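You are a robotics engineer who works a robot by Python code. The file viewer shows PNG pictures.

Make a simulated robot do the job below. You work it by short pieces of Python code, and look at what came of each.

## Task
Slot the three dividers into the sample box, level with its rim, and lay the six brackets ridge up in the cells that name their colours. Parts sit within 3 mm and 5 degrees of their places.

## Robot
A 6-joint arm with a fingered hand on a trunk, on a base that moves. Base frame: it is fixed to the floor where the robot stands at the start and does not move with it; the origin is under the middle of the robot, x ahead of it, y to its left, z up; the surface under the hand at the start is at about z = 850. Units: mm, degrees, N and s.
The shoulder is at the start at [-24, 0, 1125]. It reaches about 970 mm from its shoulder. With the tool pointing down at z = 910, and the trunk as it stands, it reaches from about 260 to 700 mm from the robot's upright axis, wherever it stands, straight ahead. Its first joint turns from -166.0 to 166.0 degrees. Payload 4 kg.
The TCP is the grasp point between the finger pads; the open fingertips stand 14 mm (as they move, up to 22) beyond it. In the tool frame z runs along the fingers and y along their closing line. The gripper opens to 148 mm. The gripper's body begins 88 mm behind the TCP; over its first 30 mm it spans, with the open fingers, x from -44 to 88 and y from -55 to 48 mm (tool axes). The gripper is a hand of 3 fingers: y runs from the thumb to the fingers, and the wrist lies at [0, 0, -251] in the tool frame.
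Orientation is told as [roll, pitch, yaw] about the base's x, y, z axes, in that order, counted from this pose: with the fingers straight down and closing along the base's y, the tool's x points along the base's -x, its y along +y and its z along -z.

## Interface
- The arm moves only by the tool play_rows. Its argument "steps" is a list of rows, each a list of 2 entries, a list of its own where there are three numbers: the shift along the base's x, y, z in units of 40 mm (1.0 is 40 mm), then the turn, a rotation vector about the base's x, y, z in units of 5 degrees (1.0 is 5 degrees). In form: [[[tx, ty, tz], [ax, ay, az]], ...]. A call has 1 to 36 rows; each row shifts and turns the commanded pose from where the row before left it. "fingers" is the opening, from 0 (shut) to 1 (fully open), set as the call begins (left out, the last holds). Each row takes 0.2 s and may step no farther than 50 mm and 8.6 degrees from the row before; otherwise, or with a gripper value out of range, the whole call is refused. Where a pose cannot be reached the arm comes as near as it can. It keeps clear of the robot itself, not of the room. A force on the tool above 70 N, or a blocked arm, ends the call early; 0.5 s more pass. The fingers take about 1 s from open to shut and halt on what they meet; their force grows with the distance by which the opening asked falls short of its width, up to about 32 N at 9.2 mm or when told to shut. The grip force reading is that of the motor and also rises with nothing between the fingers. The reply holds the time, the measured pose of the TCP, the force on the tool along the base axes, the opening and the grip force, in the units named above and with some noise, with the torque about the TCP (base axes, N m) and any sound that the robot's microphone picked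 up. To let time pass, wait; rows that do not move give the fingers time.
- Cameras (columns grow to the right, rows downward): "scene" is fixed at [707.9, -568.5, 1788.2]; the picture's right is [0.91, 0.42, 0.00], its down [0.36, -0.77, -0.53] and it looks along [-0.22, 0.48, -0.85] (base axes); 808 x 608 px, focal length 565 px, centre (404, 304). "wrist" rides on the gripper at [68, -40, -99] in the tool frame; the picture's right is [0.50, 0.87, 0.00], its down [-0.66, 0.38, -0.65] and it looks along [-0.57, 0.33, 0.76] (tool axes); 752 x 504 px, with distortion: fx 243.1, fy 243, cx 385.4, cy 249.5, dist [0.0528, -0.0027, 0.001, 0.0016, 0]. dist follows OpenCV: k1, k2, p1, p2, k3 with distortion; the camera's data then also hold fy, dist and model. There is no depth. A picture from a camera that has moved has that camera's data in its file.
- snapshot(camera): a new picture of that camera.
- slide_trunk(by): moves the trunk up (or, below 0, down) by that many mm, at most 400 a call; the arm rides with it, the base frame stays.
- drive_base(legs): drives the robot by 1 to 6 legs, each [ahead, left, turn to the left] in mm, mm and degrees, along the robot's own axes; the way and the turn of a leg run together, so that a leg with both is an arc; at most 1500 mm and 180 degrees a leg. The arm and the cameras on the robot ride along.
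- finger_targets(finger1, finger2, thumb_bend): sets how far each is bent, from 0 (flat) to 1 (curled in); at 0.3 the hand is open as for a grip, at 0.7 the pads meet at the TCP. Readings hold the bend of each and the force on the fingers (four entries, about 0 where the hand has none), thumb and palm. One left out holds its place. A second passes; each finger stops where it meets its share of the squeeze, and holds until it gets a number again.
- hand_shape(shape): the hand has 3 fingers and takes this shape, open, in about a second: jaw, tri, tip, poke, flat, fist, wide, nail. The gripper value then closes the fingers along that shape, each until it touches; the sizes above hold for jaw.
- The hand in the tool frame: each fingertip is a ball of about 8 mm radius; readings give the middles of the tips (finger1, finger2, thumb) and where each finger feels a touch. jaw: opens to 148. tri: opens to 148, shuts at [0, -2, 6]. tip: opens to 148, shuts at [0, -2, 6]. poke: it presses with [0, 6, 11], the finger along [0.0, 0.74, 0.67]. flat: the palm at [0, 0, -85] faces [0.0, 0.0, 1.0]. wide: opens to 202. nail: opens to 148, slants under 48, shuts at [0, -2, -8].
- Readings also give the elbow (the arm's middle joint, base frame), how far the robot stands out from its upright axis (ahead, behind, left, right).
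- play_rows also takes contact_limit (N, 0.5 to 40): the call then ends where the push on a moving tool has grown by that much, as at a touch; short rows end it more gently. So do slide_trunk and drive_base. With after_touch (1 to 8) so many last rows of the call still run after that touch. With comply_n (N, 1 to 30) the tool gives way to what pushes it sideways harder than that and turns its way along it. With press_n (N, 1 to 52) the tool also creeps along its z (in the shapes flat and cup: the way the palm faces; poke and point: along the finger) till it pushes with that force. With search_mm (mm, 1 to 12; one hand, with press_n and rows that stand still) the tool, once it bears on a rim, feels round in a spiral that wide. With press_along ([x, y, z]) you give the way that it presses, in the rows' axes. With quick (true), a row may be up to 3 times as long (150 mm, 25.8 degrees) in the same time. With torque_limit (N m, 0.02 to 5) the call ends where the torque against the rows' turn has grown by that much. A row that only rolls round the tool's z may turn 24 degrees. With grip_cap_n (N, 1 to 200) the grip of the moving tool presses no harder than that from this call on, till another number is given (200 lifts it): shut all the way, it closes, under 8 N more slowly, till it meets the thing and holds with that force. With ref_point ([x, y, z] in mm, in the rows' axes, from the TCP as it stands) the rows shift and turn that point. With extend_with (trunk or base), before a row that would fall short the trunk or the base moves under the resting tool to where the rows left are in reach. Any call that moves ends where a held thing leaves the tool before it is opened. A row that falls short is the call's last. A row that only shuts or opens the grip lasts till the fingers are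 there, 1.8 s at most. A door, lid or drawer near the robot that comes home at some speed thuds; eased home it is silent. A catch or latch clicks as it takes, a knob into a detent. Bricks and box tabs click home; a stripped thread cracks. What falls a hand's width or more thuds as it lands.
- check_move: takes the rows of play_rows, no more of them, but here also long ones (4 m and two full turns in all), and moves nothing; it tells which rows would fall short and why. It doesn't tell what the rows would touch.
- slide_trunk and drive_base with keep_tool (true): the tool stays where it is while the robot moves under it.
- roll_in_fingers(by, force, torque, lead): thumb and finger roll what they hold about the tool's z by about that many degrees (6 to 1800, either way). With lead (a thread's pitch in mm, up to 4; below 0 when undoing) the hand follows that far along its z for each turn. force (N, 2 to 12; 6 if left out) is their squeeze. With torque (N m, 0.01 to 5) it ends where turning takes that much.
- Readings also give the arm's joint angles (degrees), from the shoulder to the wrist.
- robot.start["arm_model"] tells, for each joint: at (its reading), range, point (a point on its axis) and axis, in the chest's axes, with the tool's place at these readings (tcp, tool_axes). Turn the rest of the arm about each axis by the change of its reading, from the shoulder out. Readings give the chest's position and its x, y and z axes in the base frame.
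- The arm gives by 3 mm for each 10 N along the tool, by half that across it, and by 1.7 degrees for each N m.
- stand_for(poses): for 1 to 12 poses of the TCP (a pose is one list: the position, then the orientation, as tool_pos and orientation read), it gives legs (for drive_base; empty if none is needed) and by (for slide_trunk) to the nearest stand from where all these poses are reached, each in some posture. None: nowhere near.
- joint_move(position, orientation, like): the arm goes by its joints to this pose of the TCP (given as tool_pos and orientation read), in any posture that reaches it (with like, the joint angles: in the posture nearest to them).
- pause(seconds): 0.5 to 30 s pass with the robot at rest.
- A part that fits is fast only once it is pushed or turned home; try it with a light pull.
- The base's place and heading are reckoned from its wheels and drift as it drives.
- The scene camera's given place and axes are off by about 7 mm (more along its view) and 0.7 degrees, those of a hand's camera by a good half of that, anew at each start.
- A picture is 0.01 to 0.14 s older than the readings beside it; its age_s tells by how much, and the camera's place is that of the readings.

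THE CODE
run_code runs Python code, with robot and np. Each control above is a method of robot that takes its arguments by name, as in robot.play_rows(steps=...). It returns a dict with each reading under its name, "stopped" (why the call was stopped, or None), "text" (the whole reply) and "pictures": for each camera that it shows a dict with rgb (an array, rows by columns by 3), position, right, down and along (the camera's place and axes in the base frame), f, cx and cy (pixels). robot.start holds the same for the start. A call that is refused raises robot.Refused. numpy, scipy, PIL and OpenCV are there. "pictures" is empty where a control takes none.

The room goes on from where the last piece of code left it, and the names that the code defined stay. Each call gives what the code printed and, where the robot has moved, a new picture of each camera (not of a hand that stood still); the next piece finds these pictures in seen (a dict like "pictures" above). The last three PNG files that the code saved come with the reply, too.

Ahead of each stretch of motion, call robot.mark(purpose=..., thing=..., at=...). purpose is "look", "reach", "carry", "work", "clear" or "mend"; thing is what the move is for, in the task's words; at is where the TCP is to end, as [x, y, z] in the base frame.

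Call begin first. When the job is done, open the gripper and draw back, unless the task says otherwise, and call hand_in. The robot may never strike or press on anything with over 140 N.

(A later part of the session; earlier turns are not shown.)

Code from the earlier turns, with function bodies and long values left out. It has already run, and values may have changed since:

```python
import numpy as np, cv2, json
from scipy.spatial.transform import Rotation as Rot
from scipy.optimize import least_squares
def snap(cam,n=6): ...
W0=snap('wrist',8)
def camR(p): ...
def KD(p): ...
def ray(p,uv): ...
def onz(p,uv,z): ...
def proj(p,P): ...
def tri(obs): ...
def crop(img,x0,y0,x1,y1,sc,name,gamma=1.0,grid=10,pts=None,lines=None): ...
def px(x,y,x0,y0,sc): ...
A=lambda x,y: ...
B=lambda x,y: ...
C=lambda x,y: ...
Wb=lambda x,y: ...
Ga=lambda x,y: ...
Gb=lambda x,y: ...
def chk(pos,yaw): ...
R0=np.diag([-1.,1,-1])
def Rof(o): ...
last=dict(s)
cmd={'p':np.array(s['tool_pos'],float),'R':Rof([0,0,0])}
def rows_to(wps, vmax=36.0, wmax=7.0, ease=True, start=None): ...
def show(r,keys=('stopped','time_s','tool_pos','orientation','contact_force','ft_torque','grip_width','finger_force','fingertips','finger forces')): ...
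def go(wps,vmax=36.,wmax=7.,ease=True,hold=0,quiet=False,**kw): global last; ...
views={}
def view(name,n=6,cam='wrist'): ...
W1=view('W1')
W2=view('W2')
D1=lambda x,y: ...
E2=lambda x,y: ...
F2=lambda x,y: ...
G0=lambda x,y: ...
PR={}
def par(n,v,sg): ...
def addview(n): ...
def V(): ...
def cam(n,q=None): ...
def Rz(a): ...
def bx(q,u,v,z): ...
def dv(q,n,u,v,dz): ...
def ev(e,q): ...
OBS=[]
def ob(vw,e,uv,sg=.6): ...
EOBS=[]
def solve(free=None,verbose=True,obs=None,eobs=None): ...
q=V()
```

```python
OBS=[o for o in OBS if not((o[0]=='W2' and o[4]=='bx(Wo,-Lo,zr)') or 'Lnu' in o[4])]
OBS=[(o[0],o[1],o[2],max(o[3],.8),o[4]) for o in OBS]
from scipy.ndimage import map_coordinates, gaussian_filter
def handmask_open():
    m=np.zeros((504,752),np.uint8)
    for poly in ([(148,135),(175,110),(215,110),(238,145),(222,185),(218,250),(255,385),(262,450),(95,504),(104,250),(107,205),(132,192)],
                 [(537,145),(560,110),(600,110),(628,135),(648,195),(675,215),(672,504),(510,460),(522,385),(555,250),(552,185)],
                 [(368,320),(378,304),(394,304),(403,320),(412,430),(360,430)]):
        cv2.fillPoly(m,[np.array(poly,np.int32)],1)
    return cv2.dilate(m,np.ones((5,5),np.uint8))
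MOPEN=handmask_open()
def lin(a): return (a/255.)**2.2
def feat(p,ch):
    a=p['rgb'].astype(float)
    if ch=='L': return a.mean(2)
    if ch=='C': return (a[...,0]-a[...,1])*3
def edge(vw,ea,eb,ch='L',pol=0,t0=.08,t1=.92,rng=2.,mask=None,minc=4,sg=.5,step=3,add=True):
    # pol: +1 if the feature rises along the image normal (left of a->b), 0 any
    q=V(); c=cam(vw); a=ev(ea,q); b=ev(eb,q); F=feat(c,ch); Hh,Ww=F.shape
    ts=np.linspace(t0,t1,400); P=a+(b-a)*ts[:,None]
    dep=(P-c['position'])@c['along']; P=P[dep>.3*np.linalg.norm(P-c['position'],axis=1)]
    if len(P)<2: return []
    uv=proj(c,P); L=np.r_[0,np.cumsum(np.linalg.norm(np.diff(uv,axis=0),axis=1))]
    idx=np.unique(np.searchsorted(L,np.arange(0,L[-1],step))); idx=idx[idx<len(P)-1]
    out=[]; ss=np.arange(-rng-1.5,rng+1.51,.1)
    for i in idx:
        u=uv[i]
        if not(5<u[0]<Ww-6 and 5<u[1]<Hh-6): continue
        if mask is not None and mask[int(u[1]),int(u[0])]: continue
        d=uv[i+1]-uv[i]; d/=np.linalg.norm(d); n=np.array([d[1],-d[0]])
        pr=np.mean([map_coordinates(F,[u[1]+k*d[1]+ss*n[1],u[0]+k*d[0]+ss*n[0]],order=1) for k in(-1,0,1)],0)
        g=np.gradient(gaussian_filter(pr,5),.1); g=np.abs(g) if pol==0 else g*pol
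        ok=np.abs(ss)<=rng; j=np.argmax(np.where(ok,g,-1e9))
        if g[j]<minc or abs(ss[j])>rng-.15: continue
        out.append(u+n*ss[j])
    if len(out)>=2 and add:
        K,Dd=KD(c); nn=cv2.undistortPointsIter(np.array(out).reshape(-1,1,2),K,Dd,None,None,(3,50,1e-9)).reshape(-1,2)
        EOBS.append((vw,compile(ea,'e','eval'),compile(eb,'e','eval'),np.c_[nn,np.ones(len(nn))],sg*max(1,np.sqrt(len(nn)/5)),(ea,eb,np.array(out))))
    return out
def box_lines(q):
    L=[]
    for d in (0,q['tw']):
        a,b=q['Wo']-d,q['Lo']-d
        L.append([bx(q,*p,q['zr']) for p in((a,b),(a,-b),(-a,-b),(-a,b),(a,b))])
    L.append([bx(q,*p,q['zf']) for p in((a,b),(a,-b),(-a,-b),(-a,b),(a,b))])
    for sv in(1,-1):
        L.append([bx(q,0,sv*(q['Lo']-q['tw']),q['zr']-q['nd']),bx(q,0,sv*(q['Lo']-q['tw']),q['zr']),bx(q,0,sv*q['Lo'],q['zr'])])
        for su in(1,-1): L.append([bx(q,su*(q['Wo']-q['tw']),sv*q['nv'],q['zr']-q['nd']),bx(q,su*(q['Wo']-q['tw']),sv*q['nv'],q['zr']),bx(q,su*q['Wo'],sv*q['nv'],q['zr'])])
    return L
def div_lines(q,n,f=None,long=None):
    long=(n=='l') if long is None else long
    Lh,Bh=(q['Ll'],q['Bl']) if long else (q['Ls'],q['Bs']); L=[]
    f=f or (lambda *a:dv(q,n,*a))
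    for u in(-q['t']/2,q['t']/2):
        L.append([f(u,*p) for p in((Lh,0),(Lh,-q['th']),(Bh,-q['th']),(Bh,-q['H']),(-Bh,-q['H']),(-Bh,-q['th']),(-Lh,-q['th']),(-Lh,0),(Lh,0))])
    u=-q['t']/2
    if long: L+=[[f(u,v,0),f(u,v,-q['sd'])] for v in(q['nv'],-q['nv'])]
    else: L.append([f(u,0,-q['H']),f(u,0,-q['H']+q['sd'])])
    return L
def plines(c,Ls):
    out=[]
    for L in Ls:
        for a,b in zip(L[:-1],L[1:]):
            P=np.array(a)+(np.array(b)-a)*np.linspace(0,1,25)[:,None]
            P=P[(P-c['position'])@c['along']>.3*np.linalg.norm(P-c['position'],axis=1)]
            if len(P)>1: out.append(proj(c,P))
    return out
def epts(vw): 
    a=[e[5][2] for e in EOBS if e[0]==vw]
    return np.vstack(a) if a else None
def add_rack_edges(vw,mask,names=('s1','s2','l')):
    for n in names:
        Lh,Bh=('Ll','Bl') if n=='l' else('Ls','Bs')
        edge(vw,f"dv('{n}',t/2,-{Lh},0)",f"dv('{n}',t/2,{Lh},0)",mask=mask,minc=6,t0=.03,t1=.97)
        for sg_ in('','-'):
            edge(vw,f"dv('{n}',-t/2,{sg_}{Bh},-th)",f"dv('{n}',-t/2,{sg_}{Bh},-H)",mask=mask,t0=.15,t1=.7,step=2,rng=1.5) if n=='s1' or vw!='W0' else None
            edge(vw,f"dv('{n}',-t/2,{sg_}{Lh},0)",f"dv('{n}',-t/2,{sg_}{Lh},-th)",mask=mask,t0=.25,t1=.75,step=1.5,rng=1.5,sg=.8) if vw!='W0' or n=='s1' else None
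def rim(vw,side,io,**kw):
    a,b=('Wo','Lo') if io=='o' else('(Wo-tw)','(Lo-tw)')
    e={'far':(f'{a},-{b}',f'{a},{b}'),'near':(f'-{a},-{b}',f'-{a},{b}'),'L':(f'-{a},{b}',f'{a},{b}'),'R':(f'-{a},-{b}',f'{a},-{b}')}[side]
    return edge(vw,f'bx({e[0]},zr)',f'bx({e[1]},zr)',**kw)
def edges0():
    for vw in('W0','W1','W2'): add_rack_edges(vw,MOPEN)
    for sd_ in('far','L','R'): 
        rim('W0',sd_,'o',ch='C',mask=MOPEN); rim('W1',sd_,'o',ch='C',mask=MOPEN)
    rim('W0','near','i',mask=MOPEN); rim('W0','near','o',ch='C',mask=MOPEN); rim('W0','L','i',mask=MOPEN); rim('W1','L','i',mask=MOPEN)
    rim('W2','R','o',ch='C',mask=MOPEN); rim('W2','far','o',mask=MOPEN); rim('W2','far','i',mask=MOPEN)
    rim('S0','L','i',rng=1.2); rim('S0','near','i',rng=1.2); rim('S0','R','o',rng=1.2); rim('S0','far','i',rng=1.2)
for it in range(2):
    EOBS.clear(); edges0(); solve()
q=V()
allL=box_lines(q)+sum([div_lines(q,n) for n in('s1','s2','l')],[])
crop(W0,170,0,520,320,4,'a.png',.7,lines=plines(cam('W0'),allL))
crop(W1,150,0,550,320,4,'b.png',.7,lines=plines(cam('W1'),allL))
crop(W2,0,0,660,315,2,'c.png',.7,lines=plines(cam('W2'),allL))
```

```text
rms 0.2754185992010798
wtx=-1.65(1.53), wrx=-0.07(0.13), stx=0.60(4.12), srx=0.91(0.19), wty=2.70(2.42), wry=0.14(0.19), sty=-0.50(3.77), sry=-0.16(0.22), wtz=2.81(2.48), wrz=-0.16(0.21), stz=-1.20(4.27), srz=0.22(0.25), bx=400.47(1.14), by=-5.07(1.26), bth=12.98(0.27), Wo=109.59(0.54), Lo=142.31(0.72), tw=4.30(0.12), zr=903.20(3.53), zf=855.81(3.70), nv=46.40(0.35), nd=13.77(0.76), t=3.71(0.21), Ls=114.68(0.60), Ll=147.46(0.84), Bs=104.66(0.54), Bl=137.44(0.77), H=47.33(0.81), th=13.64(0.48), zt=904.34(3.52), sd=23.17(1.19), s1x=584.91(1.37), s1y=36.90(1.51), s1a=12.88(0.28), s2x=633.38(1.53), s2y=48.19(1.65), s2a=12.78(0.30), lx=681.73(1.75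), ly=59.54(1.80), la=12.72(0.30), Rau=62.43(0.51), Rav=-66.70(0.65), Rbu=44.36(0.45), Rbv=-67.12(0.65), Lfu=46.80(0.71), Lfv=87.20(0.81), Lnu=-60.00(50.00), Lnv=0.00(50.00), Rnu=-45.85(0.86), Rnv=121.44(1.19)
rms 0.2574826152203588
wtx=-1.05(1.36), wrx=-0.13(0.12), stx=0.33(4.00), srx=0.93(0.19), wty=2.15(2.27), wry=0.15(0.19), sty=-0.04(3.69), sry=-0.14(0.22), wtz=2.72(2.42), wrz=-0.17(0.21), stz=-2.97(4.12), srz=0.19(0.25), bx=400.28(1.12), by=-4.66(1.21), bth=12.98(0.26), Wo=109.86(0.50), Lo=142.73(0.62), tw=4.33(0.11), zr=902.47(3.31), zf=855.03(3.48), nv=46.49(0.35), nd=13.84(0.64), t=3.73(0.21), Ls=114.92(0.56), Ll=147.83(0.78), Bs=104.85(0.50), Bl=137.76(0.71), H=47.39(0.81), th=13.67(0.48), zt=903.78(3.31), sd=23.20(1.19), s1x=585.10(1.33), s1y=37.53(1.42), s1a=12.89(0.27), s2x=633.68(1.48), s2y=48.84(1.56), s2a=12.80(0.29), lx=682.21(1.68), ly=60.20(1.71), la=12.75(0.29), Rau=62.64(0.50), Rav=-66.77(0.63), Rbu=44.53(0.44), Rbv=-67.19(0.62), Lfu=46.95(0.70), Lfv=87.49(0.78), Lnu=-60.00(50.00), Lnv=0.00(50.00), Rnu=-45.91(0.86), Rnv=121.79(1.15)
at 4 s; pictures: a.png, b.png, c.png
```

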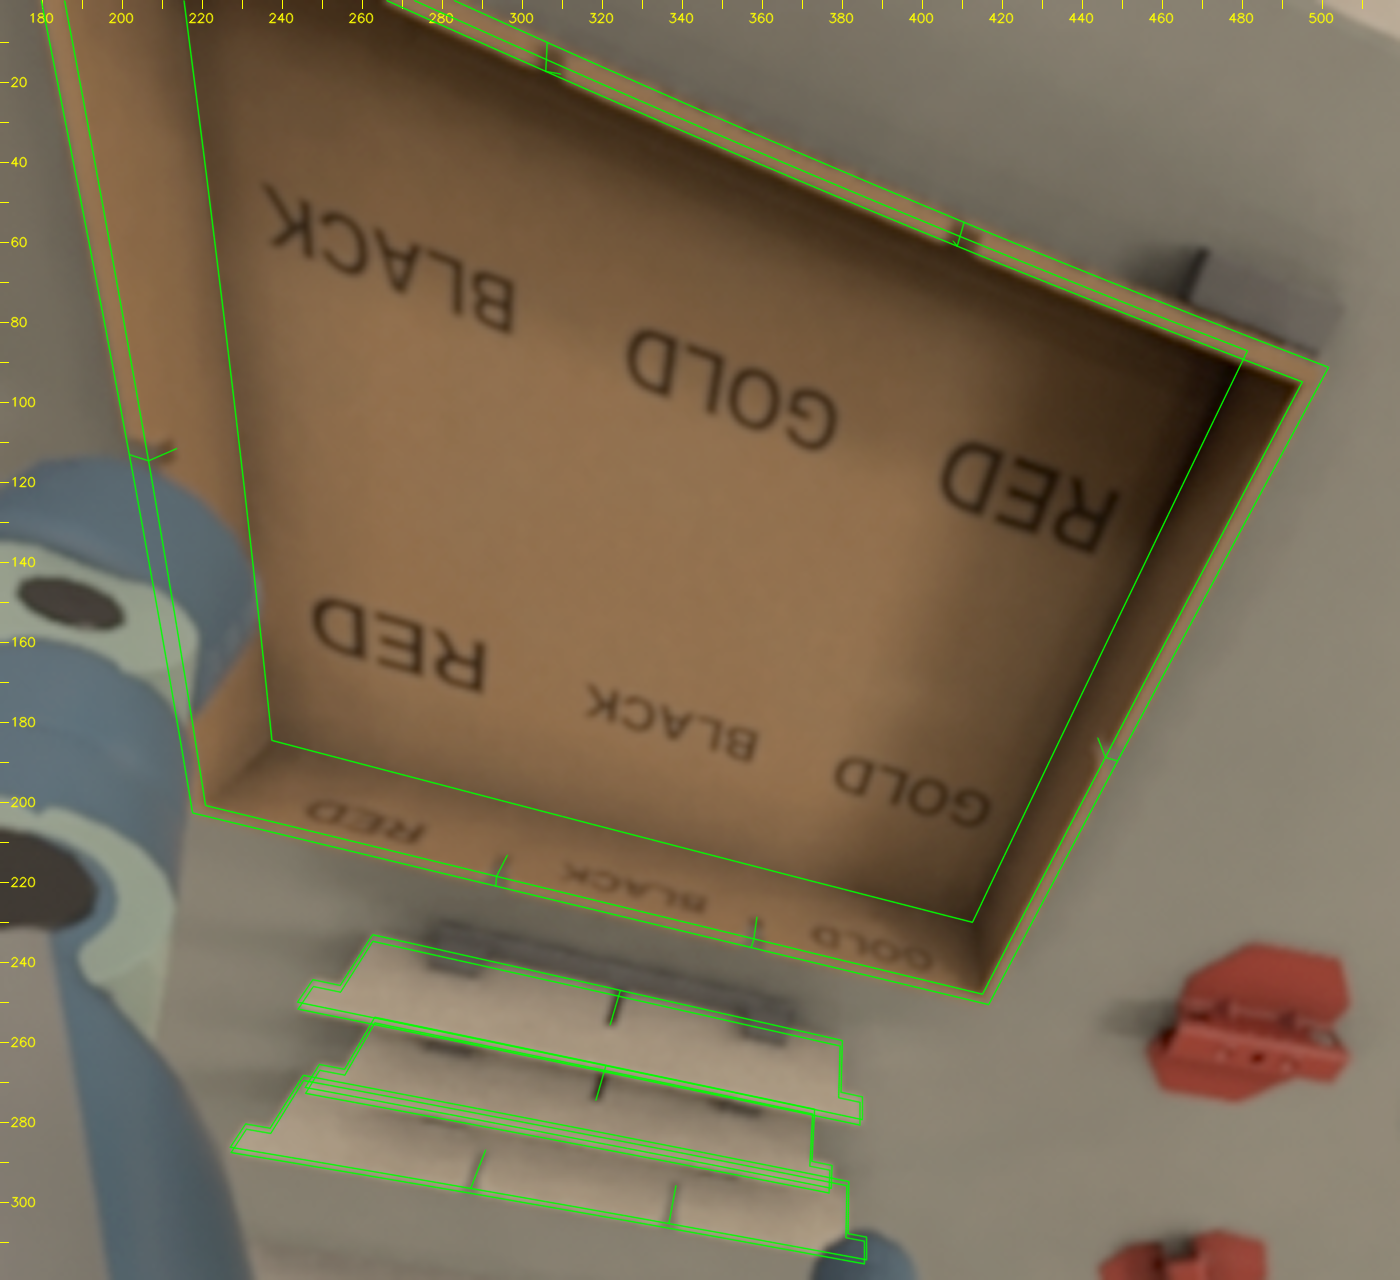

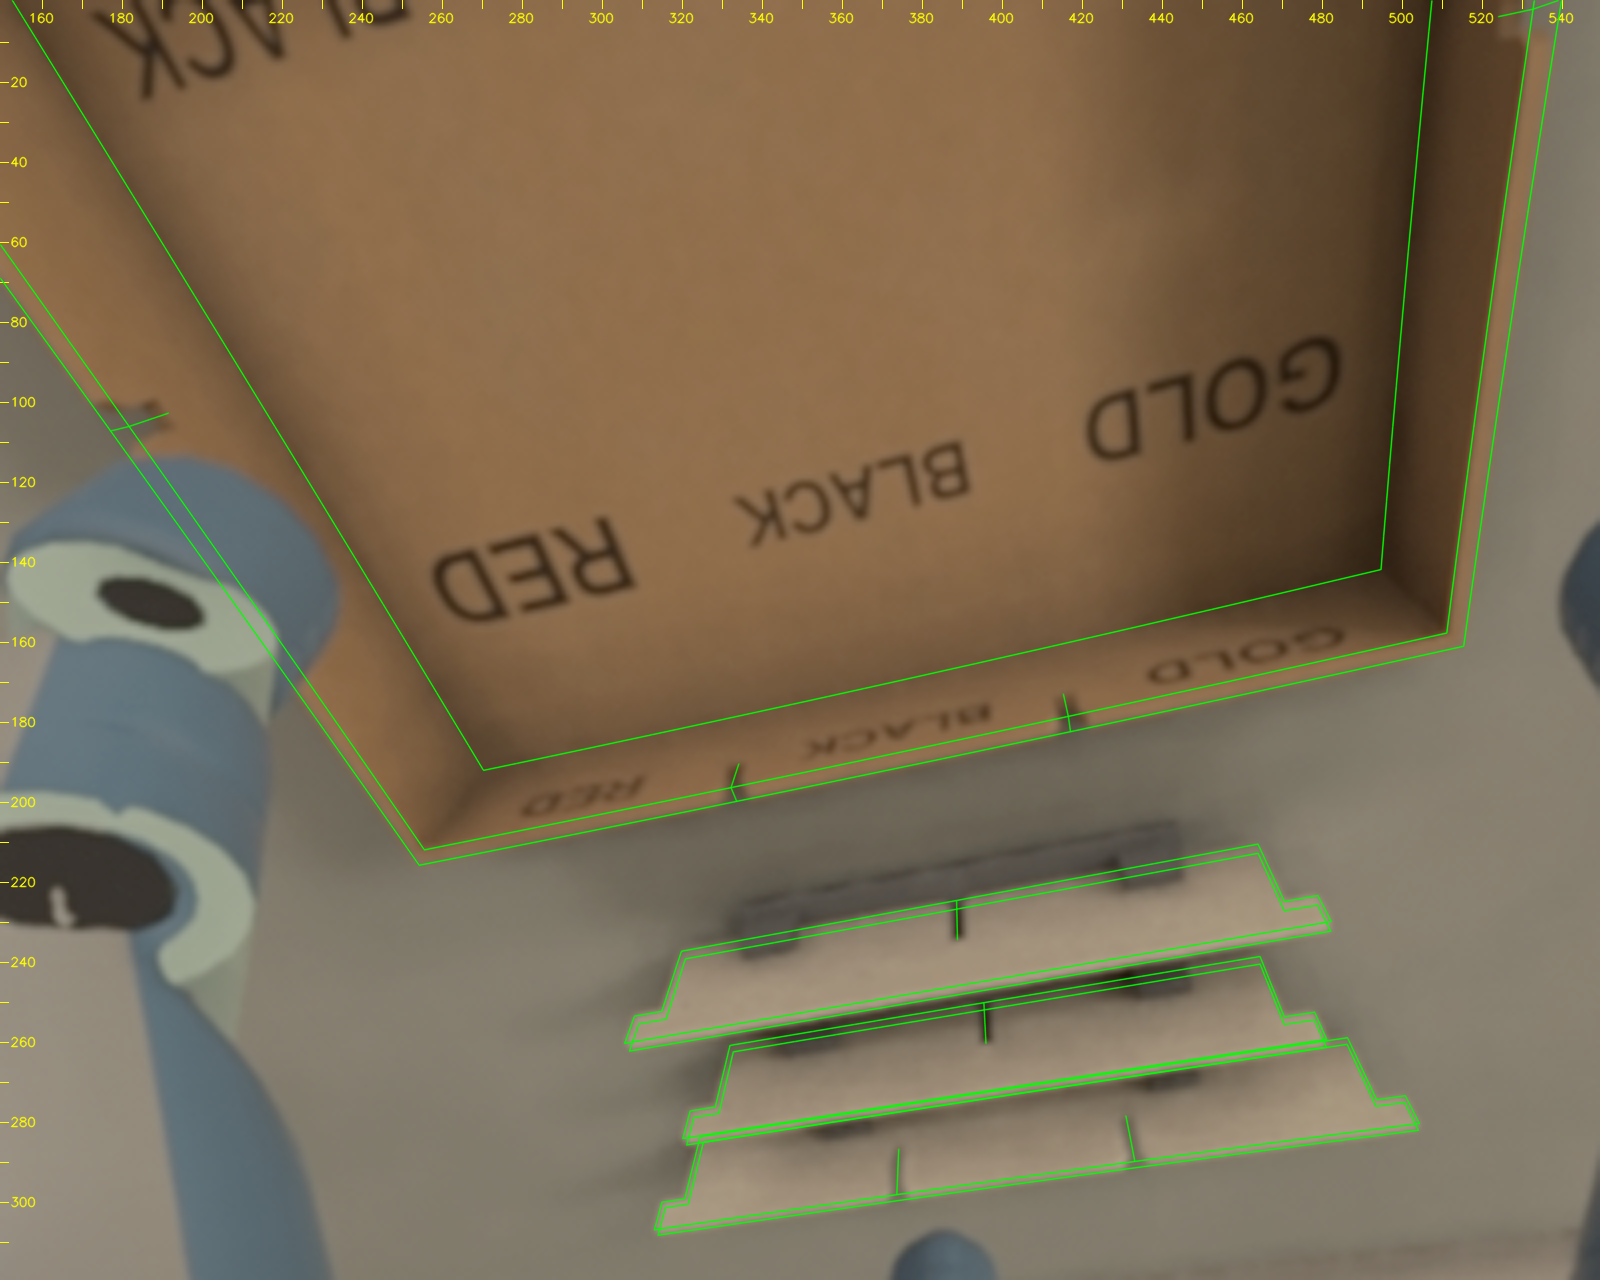

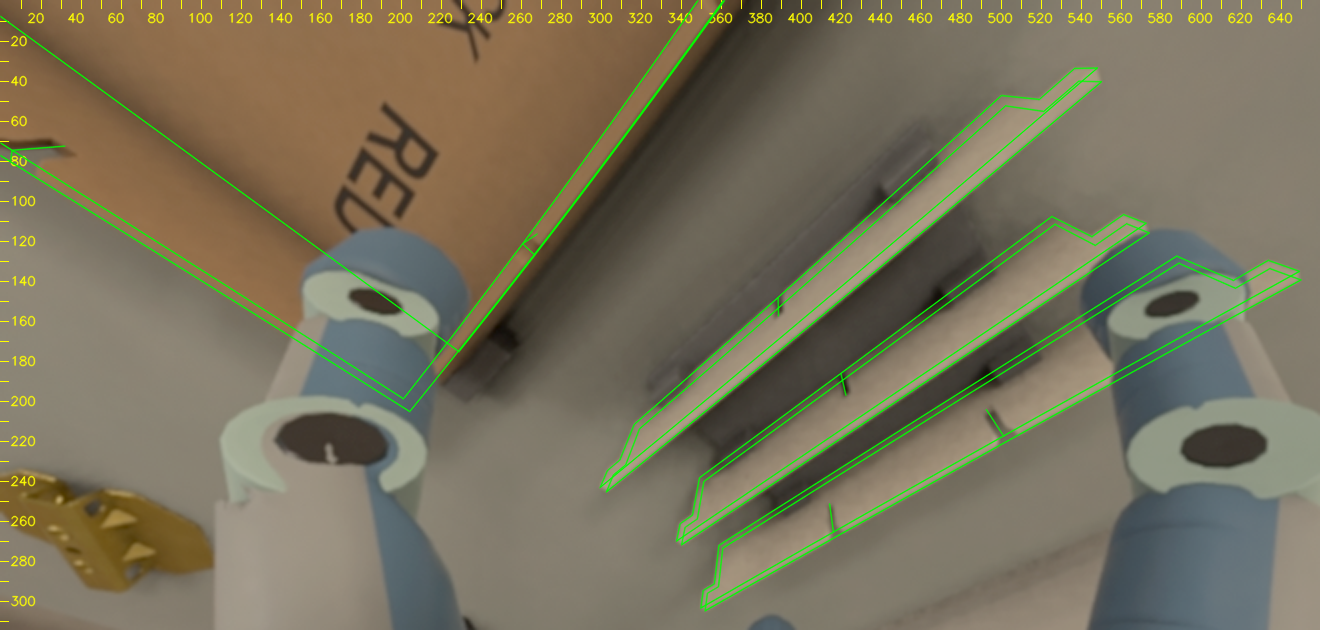

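```python
q=V()
g=dv(q,'l',3.3,0,0); print(g)
yawL=q['la']-90
print(robot.check_move(steps=rows_to([([g[0],g[1],935],[0,0,yawL]),([g[0],g[1],897],[0,0,yawL]),([g[0],g[1],960],[0,0,yawL])]))['text'])
robot.mark(purpose='reach',thing='long divider',at=[g[0],g[1],898])
go([([g[0]-15,g[1]-3,952],[0,0,yawL]),([g[0],g[1],932],[0,0,yawL])],fingers=0.32,vmax=28)
W3=view('W3'); S3=view('S3',cam='scene'); addview('W3')
q=V()
crop(W3,0,0,752,504,2,'a.png',.7,grid=50,lines=plines(cam('W3'),sum([div_lines(q,n) for n in('s1','s2','l')],[])))
crop(S3,470,150,620,380,5,'b.png',.7)
```

```text
[685.4  60.9 903.8]
every row is in reach
fingertips at the last pose, as now bent (base frame): [[711.0, 139.0, 954.0], [742.0, 0.0, 954.0], [606.0, 42.0, 954.0]]
{'stopped': None, 'time_s': 5.6, 'tool_pos': [686.4, 61.6, 930.6], 'orientation': [-0.1, 0.1, -77.0], 'contact_force': [-0.7, 0.2, -0.2], 'ft_torque': [0.01, 0.01, -0.05], 'grip_width': 53.0, 'finger_force': 11.8, 'fingertips': [[27.6, 15.8, 6.2], [-27.9, 16.0, 6.1], [-0.3, -36.7, 6.2]], 'finger forces': [0.0, 0.0, 0.0, 0.0, 0.0, 0.0]}
["joints allow a turn about the tool's z of: [180.0, -160.0]"]
at 6 s; pictures: scene, wrist, a.png, b.png
```

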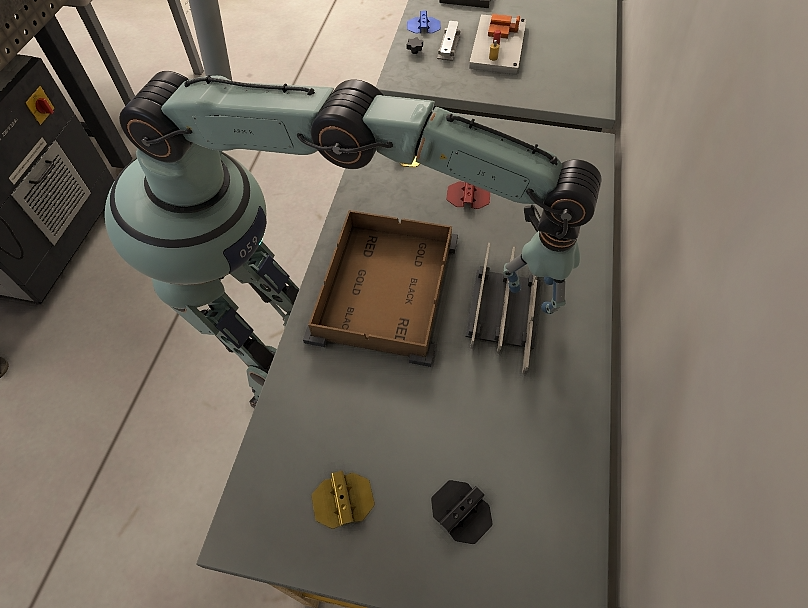

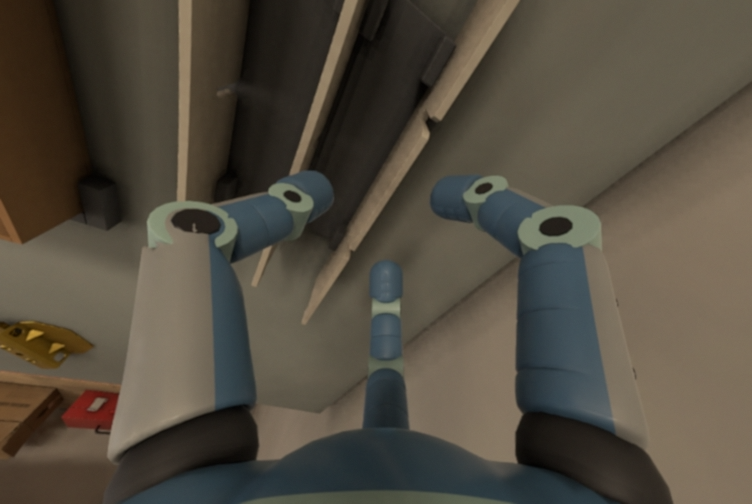

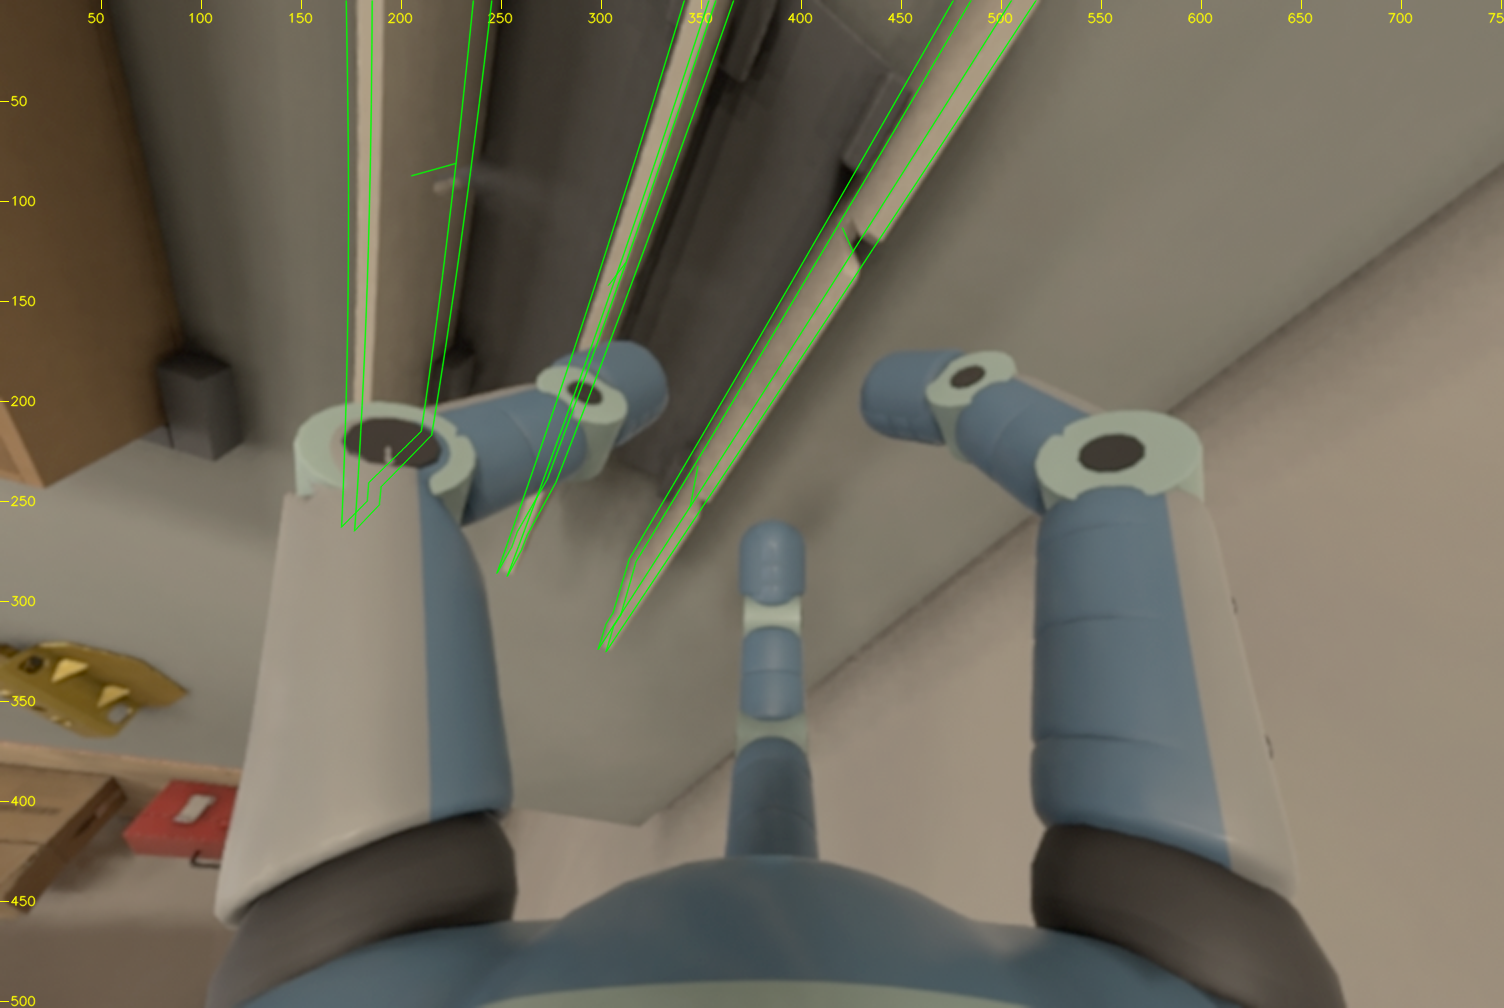

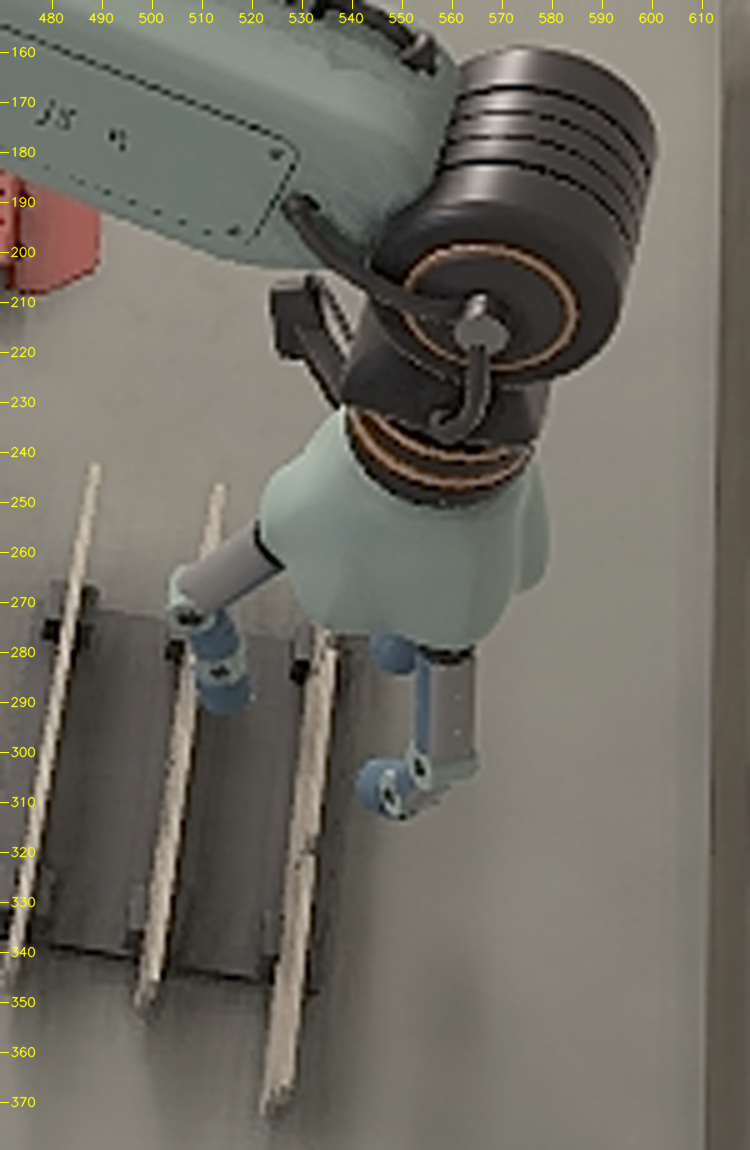

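```python
def toolT(vw,q=None):
    # tool pose (R,p) consistent with the camera data of this view
    st=views[vw]['state']; return Rof(st['orientation']).as_matrix()@R0, np.array(st['tool_pos'],float)
def tips(vw):
    R,p=toolT(vw); return np.array(views[vw]['state']['fingertips'])@R.T+p
def sph(c,X,r):
    d=X-c['position']; d/=np.linalg.norm(d); a=np.cross(d,[0,0,1.]); a/=np.linalg.norm(a); b=np.cross(d,a)
    th=np.linspace(0,2*np.pi,30)[:,None]; return proj(c,X+r*(a*np.cos(th)+b*np.sin(th)))
c=cam('W3')
crop(W3,240,90,520,340,5,'a.png',.7,lines=[sph(c,X,8) for X in tips('W3')])
c=cam('S3')
crop(S3,495,260,575,325,12,'b.png',.7,lines=[sph(c,X,8) for X in tips('W3')])
for vw in('W0','W1','W2','W3'):
    R,p=toolT(vw); print(R.T@(views[vw]['position']-p), np.round(R.T@views[vw]['along'],4).tolist())
```

```text
[ 66.4 -39.6 -98.6] [-0.5663, 0.3243, 0.7577]
[ 66.4 -38.5 -99. ] [-0.5646, 0.3257, 0.7585]
[ 68.6 -38.5 -99.7] [-0.567, 0.3287, 0.7553]
[ 67.2 -39.4 -99.5] [-0.5651, 0.328, 0.7571]
at 6 s; pictures: a.png, b.png
```

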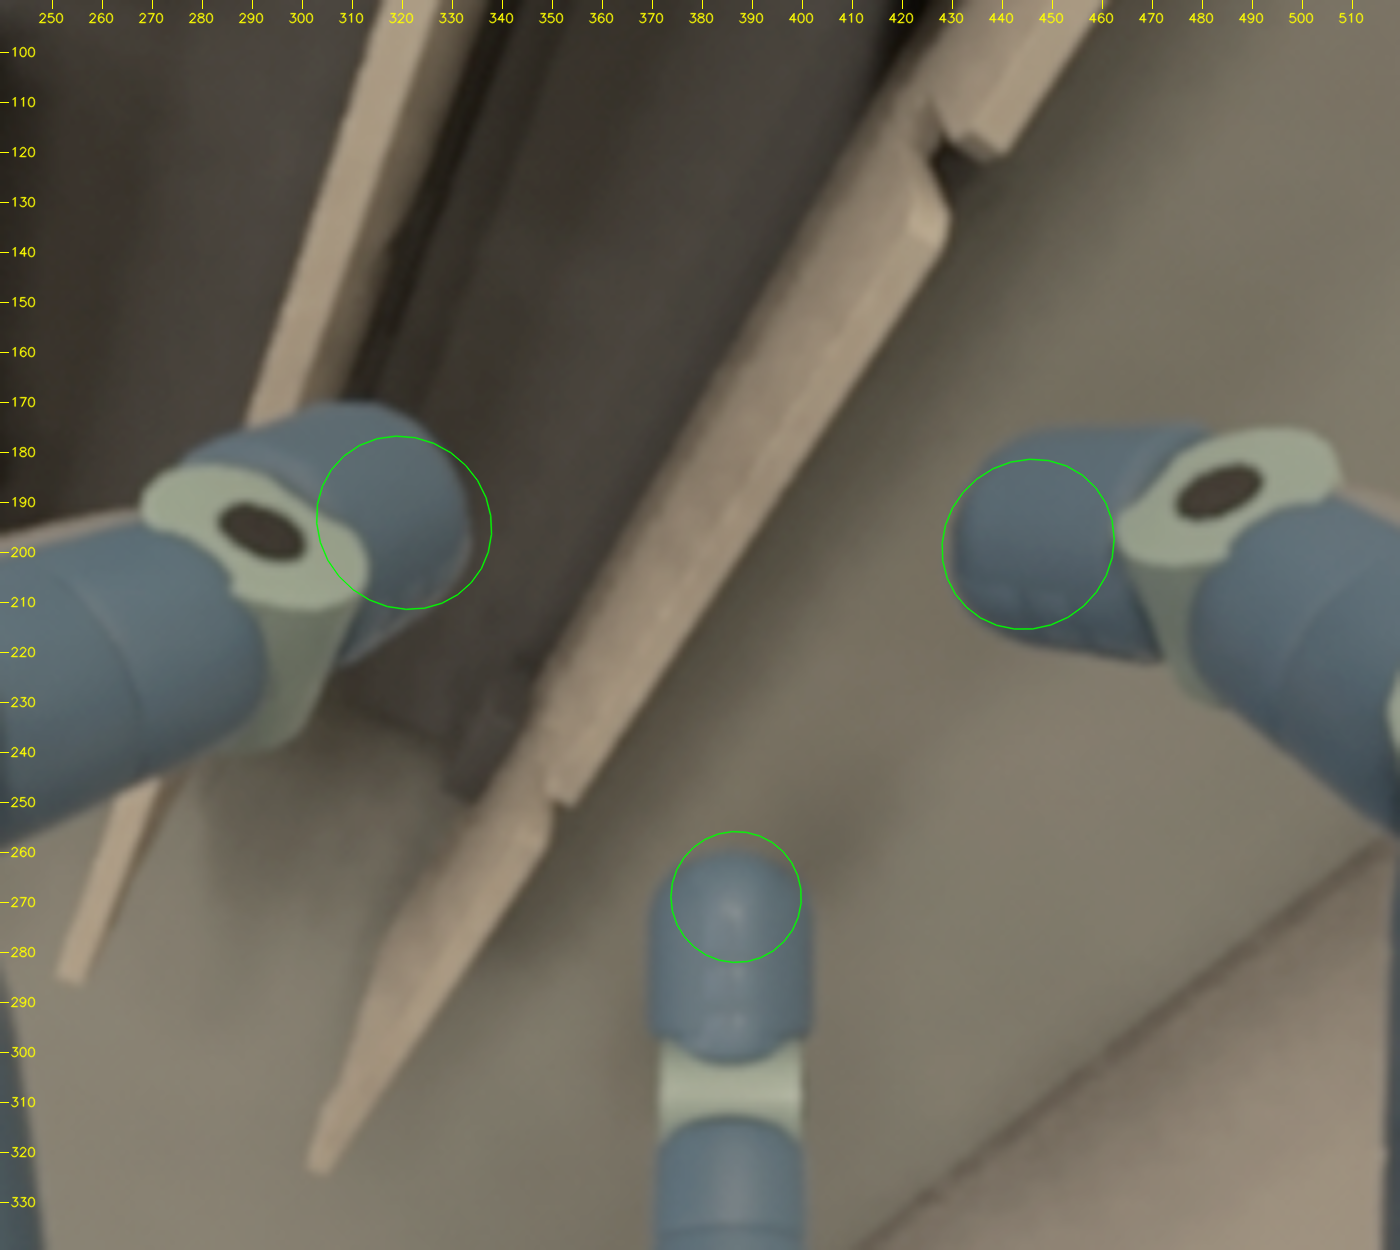

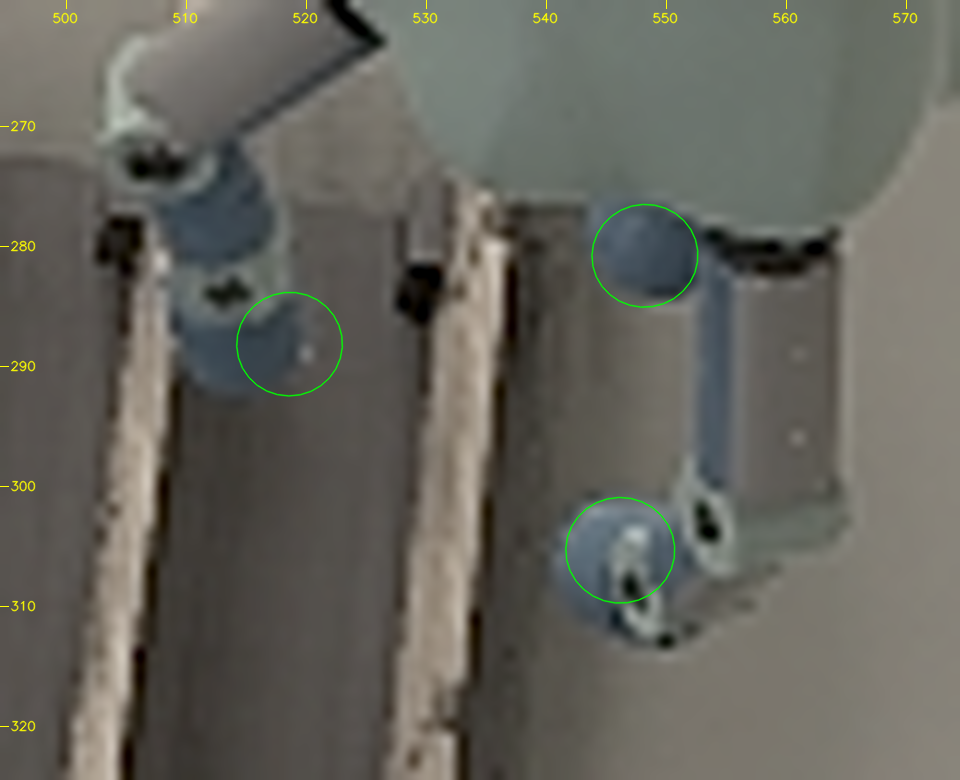

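```python
for i in range(5):
    p=robot.snapshot(camera='wrist')['pictures']['wrist']; print(p['position'],np.round(p['along'],4).tolist(),np.round(p['right'],4).tolist())
print(last['pictures']['wrist']['position'], last['tool_pos'], last['robot x, y, heading'], last['chest position'])
H3=lambda x,y:px(x,y,240,90,5)
ob('W3',"dv('l',0,-Ll,0)",H3(318,1174),.8); ob('W3',"dv('s2',0,-Ls,0)",H3(68,984),.8)
ob('W3',"dv('l',t/2,nv,0)",H3(976,198),1.2); ob('W3',"dv('l',t/2,-nv,0)",H3(561,828),1.2)
ob('W3',"bx(Wo,-Lo,zr)",px(46,487,0,0,2),1.2)
ob('W3',"dv('s1',-t/2,0,0)",[0,0],1e5); OBS.pop()
def handmask(p):
    a=cv2.GaussianBlur(p['rgb'],(0,0),1).astype(float)
    m=((a[...,2]>a[...,0]*1.08+2)|((a[...,1]>a[...,0]*1.04)&(a[...,1]>80))).astype(np.uint8)
    for poly in ([(143,200),(240,200),(262,400),(265,504),(100,504),(108,440)],[(515,205),(605,200),(660,460),(680,504),(510,504)],[(0,430),(752,430),(752,504),(0,504)]):
        cv2.fillPoly(m,[np.array(poly,np.int32)],1)
    m=cv2.morphologyEx(m,cv2.MORPH_CLOSE,np.ones((15,15),np.uint8))
    return cv2.dilate(m,np.ones((11,11),np.uint8))
M3=handmask(W3)
solve(verbose=False)
def edges3():
    edge('W3',"dv('l',t/2,-Ll,0)","dv('l',t/2,Ll,0)",mask=M3,t0=.02,rng=3)
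    for n in('s1','s2'):
        edge('W3',f"dv('{n}',t/2,-Ls,0)",f"dv('{n}',t/2,Ls,0)",mask=M3,t0=.02,rng=3)
        edge('W3',f"dv('{n}',-t/2,-Ls,0)",f"dv('{n}',-t/2,Ls,0)",mask=M3,t0=.02,rng=3)
for it in range(2):
    EOBS.clear(); edges0(); edges3(); solve(verbose=it==1)
q=V(); print({k:round(v,2) for k,v in q.items() if k[0]=='W'})
c=cam('W3')
crop(W3,150,0,540,340,4,'a.png',.7,lines=plines(c,sum([div_lines(q,n) for n in('s1','s2','l')],[]))+[sph(c,X,8) for X in tips('W3')])
```

```text
[ 633.1  118.1 1030.3] [0.4451, -0.4758, -0.7587] [0.7309, 0.6824, 0.0009]
[ 633.1  118.1 1030.3] [0.4451, -0.4758, -0.7587] [0.7309, 0.6824, 0.0009]
[ 633.1  118.1 1030.3] [0.4451, -0.4758, -0.7587] [0.7309, 0.6824, 0.0009]
[ 633.1  118.1 1030.3] [0.4451, -0.4758, -0.7587] [0.7309, 0.6824, 0.0009]
[ 633.1  118.1 1030.3] [0.4451, -0.4758, -0.7587] [0.7309, 0.6824, 0.0009]
Traceback (most recent call last):
  File "code12", line 4, in <module>
    print(last['pictures']['wrist']['position'], last['tool_pos'], last['robot x, y, heading'], last['chest position'])
          ~~~~~~~~~~~~~~~~^^^^^^^^^
KeyError: 'wrist'
at 6 s; pictures: none, as the robot has not moved
```

```python
H3=lambda x,y:px(x,y,240,90,5)
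ob('W3',"dv('l',0,-Ll,0)",H3(318,1174),.8); ob('W3',"dv('s2',0,-Ls,0)",H3(68,984),.8)
ob('W3',"dv('l',t/2,nv,0)",H3(976,198),1.2); ob('W3',"dv('l',t/2,-nv,0)",H3(561,828),1.2)
ob('W3',"bx(Wo,-Lo,zr)",px(46,487,0,0,2),1.2)
def handmask(p):
    a=cv2.GaussianBlur(p['rgb'],(0,0),1).astype(float)
    m=((a[...,2]>a[...,0]*1.08+2)|((a[...,1]>a[...,0]*1.04)&(a[...,1]>80))).astype(np.uint8)
    for poly in ([(143,200),(240,200),(262,400),(265,504),(100,504),(108,440)],[(515,205),(605,200),(660,460),(680,504),(510,504)],[(0,430),(752,430),(752,504),(0,504)]):
        cv2.fillPoly(m,[np.array(poly,np.int32)],1)
    m=cv2.morphologyEx(m,cv2.MORPH_CLOSE,np.ones((15,15),np.uint8))
    return cv2.dilate(m,np.ones((11,11),np.uint8))
M3=handmask(W3)
for n in ('W0','W1','W2','W3'):
    for k in 'xyz': PR[n+'t'+k][2]=.5; PR[n+'r'+k][2]=.12
solve(verbose=False)
def edges3():
    edge('W3',"dv('l',t/2,-Ll,0)","dv('l',t/2,Ll,0)",mask=M3,t0=.02,rng=3)
    for n in('s1','s2'):
        edge('W3',f"dv('{n}',t/2,-Ls,0)",f"dv('{n}',t/2,Ls,0)",mask=M3,t0=.02,rng=3)
        edge('W3',f"dv('{n}',-t/2,-Ls,0)",f"dv('{n}',-t/2,Ls,0)",mask=M3,t0=.02,rng=3)
for it in range(2):
    EOBS.clear(); edges0(); edges3(); solve(verbose=it==1)
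q=V(); print({k:round(float(v),2) for k,v in q.items() if k[0]=='W'})
c=cam('W3')
crop(W3,150,0,540,340,4,'a.png',.7,lines=plines(c,sum([div_lines(q,n) for n in('s1','s2','l')],[]))+[sph(c,X,8) for X in tips('W3')])
```

```text
rms 0.24001538850188836
wtx=-0.15(1.36), wrx=-0.09(0.10), stx=0.73(3.97), srx=0.94(0.19), wty=1.94(2.26), wry=0.07(0.17), sty=0.89(3.73), sry=-0.15(0.21), wtz=2.91(2.49), wrz=-0.17(0.20), stz=-5.83(4.18), srz=0.21(0.23), bx=400.23(1.18), by=-4.13(1.23), bth=12.97(0.24), Wo=110.29(0.48), Lo=143.31(0.59), tw=4.35(0.11), zr=901.16(3.23), zf=853.57(3.38), nv=46.76(0.32), nd=13.71(0.62), t=3.96(0.09), Ls=115.39(0.51), Ll=148.43(0.70), Bs=105.25(0.45), Bl=138.31(0.65), H=47.39(0.78), th=13.45(0.43), zt=902.25(3.21), sd=23.34(1.19), s1x=585.85(1.21), s1y=38.21(1.29), s1a=12.88(0.25), s2x=634.55(1.28), s2y=49.48(1.39), s2a=12.84(0.26), lx=683.37(1.41), ly=60.89(1.50), la=12.78(0.26), Rau=62.83(0.49), Rav=-67.02(0.62), Rbu=44.64(0.43), Rbv=-67.45(0.61), Lfu=47.11(0.70), Lfv=87.83(0.77), Lnu=-60.00(50.00), Lnv=-0.00(50.00), Rnu=-46.11(0.86), Rnv=122.24(1.14)
{'Wo': 110.29, 'W0tx': 0.05, 'W0rx': 0.05, 'W0ty': -0.07, 'W0ry': -0.03, 'W0tz': 0.14, 'W0rz': 0.07, 'W1tx': -0.05, 'W1rx': 0.08, 'W1ty': 0.31, 'W1ry': -0.02, 'W1tz': -0.07, 'W1rz': 0.11, 'W2tx': 0.16, 'W2rx': -0.0, 'W2ty': -0.09, 'W2ry': 0.05, 'W2tz': -0.32, 'W2rz': -0.07, 'W3tx': -0.17, 'W3rx': -0.04, 'W3ty': -0.12, 'W3ry': 0.08, 'W3tz': 0.2, 'W3rz': -0.08}
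at 6 s; pictures: a.png
```

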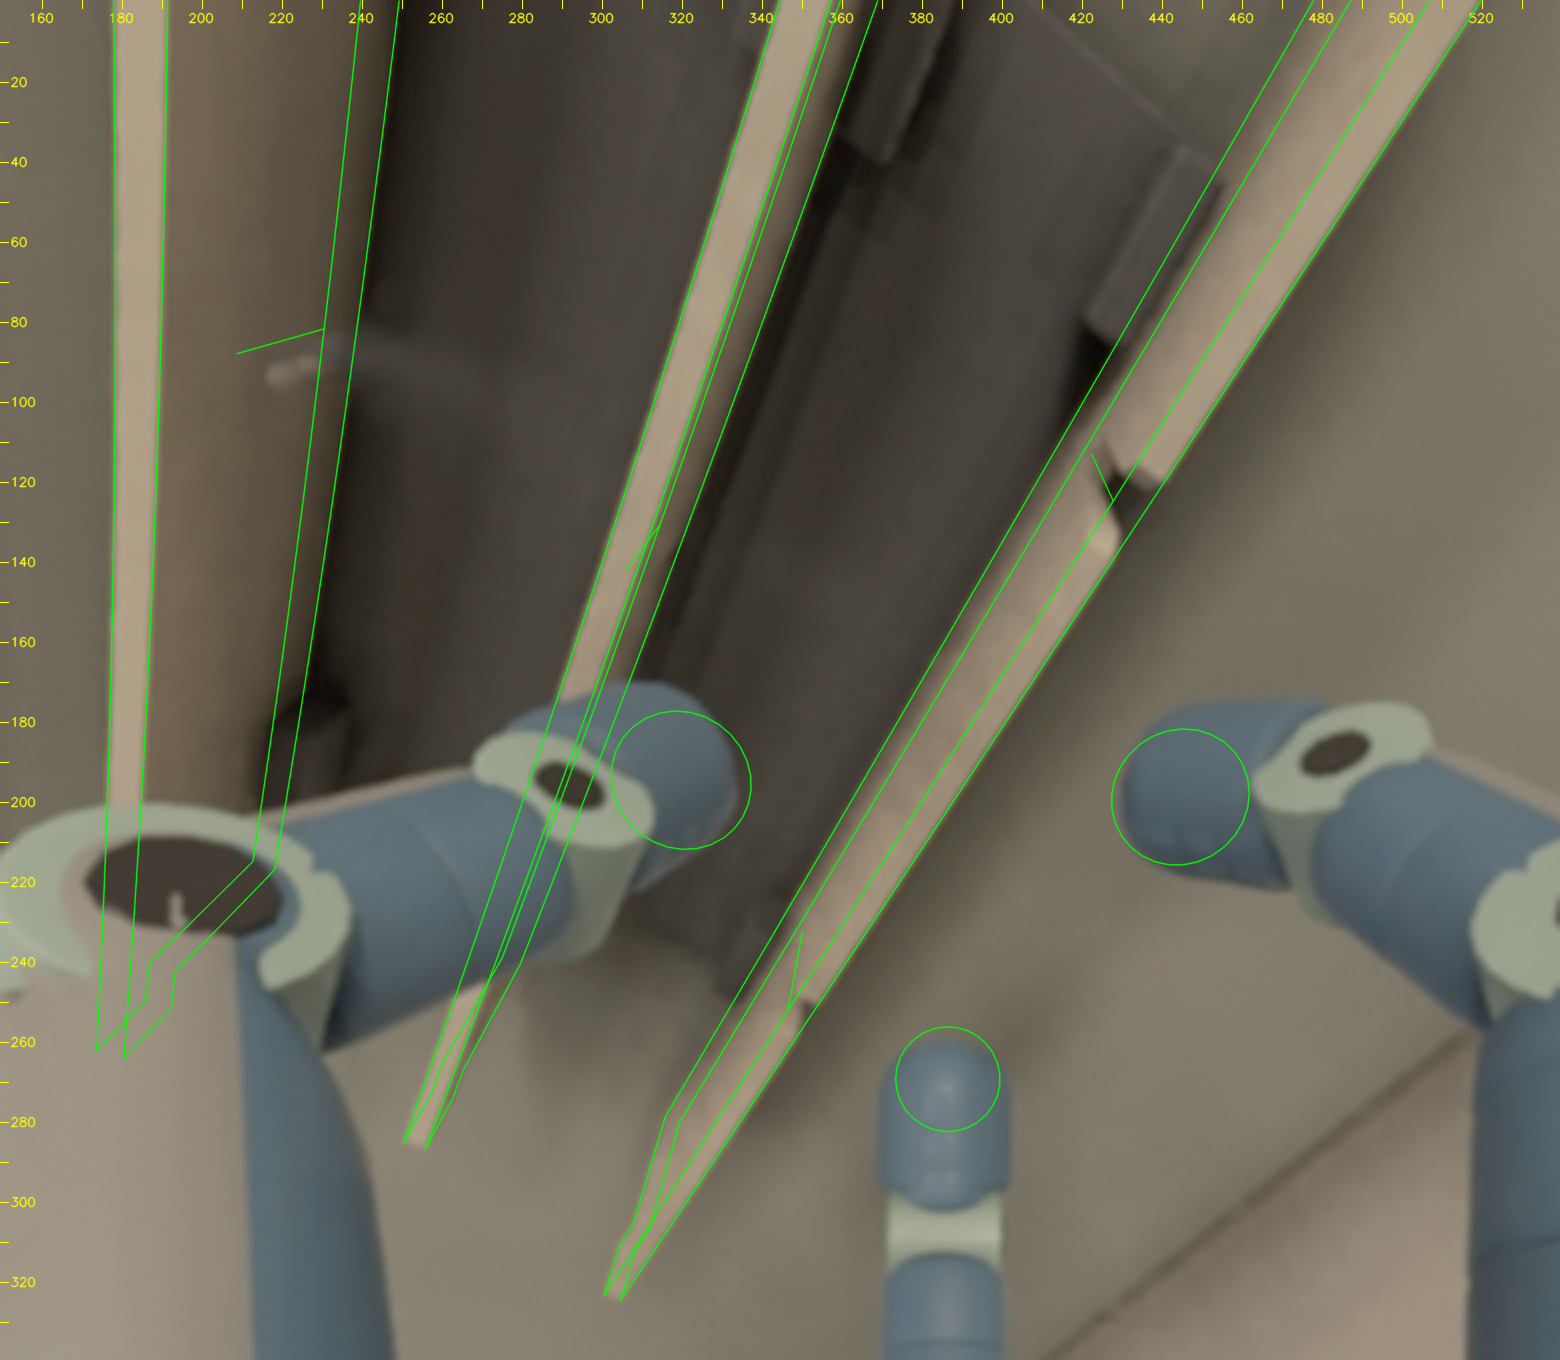

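```python
q=V(); g=dv(q,'l',3.5,0,0); yawL=q['la']-90
print(g,cmd['p'])
r=go([([g[0]-.5,g[1]-.3,897],[0,0,yawL])],fingers=0.24,vmax=10,contact_limit=6)
if not r['stopped']:
    r=robot.play_rows(steps=[[[0,0,0],[0,0,0]]]*4,fingers=0); last=r; show(r)
W4=view('W4'); S4=view('S4',cam='scene'); addview('W4')
c=cam('W4'); q=V()
crop(W4,150,0,600,360,3,'a.png',.7,lines=plines(c,sum([div_lines(q,n) for n in('s1','s2','l')],[]))+[sph(c,X,8) for X in tips('W4')])
```

```text
[686.8  61.7 902.2] [685.4  60.9 932. ]
{'stopped': None, 'time_s': 7.6, 'tool_pos': [687.2, 61.0, 896.4], 'orientation': [-0.1, 0.1, -77.0], 'contact_force': [-0.6, -0.6, -0.5], 'ft_torque': [0.03, 0.01, -0.01], 'grip_width': 36.2, 'finger_force': 0.2, 'fingertips': [[22.3, 13.5, 6.1], [-21.7, 12.5, 6.0], [0.4, -25.9, 5.3]], 'finger forces': [0.1, 0.0, 0.1, 0.0, 0.0, 0.1]}
["joints allow a turn about the tool's z of: [180.0, -160.0]"]
{'stopped': None, 'time_s': 9.8, 'tool_pos': [686.8, 60.9, 896.2], 'orientation': [-0.1, 0.1, -77.0], 'contact_force': [-0.1, 0.0, -0.3], 'ft_torque': [-0.01, 0.02, -0.02], 'grip_width': 5.2, 'finger_force': 32.1, 'fingertips': [[5.1, 3.4, 5.1], [-5.1, 4.4, 4.0], [-0.1, -9.9, 4.7]], 'finger forces': [0.0, 0.0, 0.1, 0.1, 30.3, 0.0]}
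['mean force: [-0.23, -0.05, 0.19]', 'touch: [-, -, [0.5, -5.1, 5.0]]', "joints allow a turn about the tool's z of: [180.0, -160.0]"]
at 10 s; pictures: scene, wrist, a.png
```

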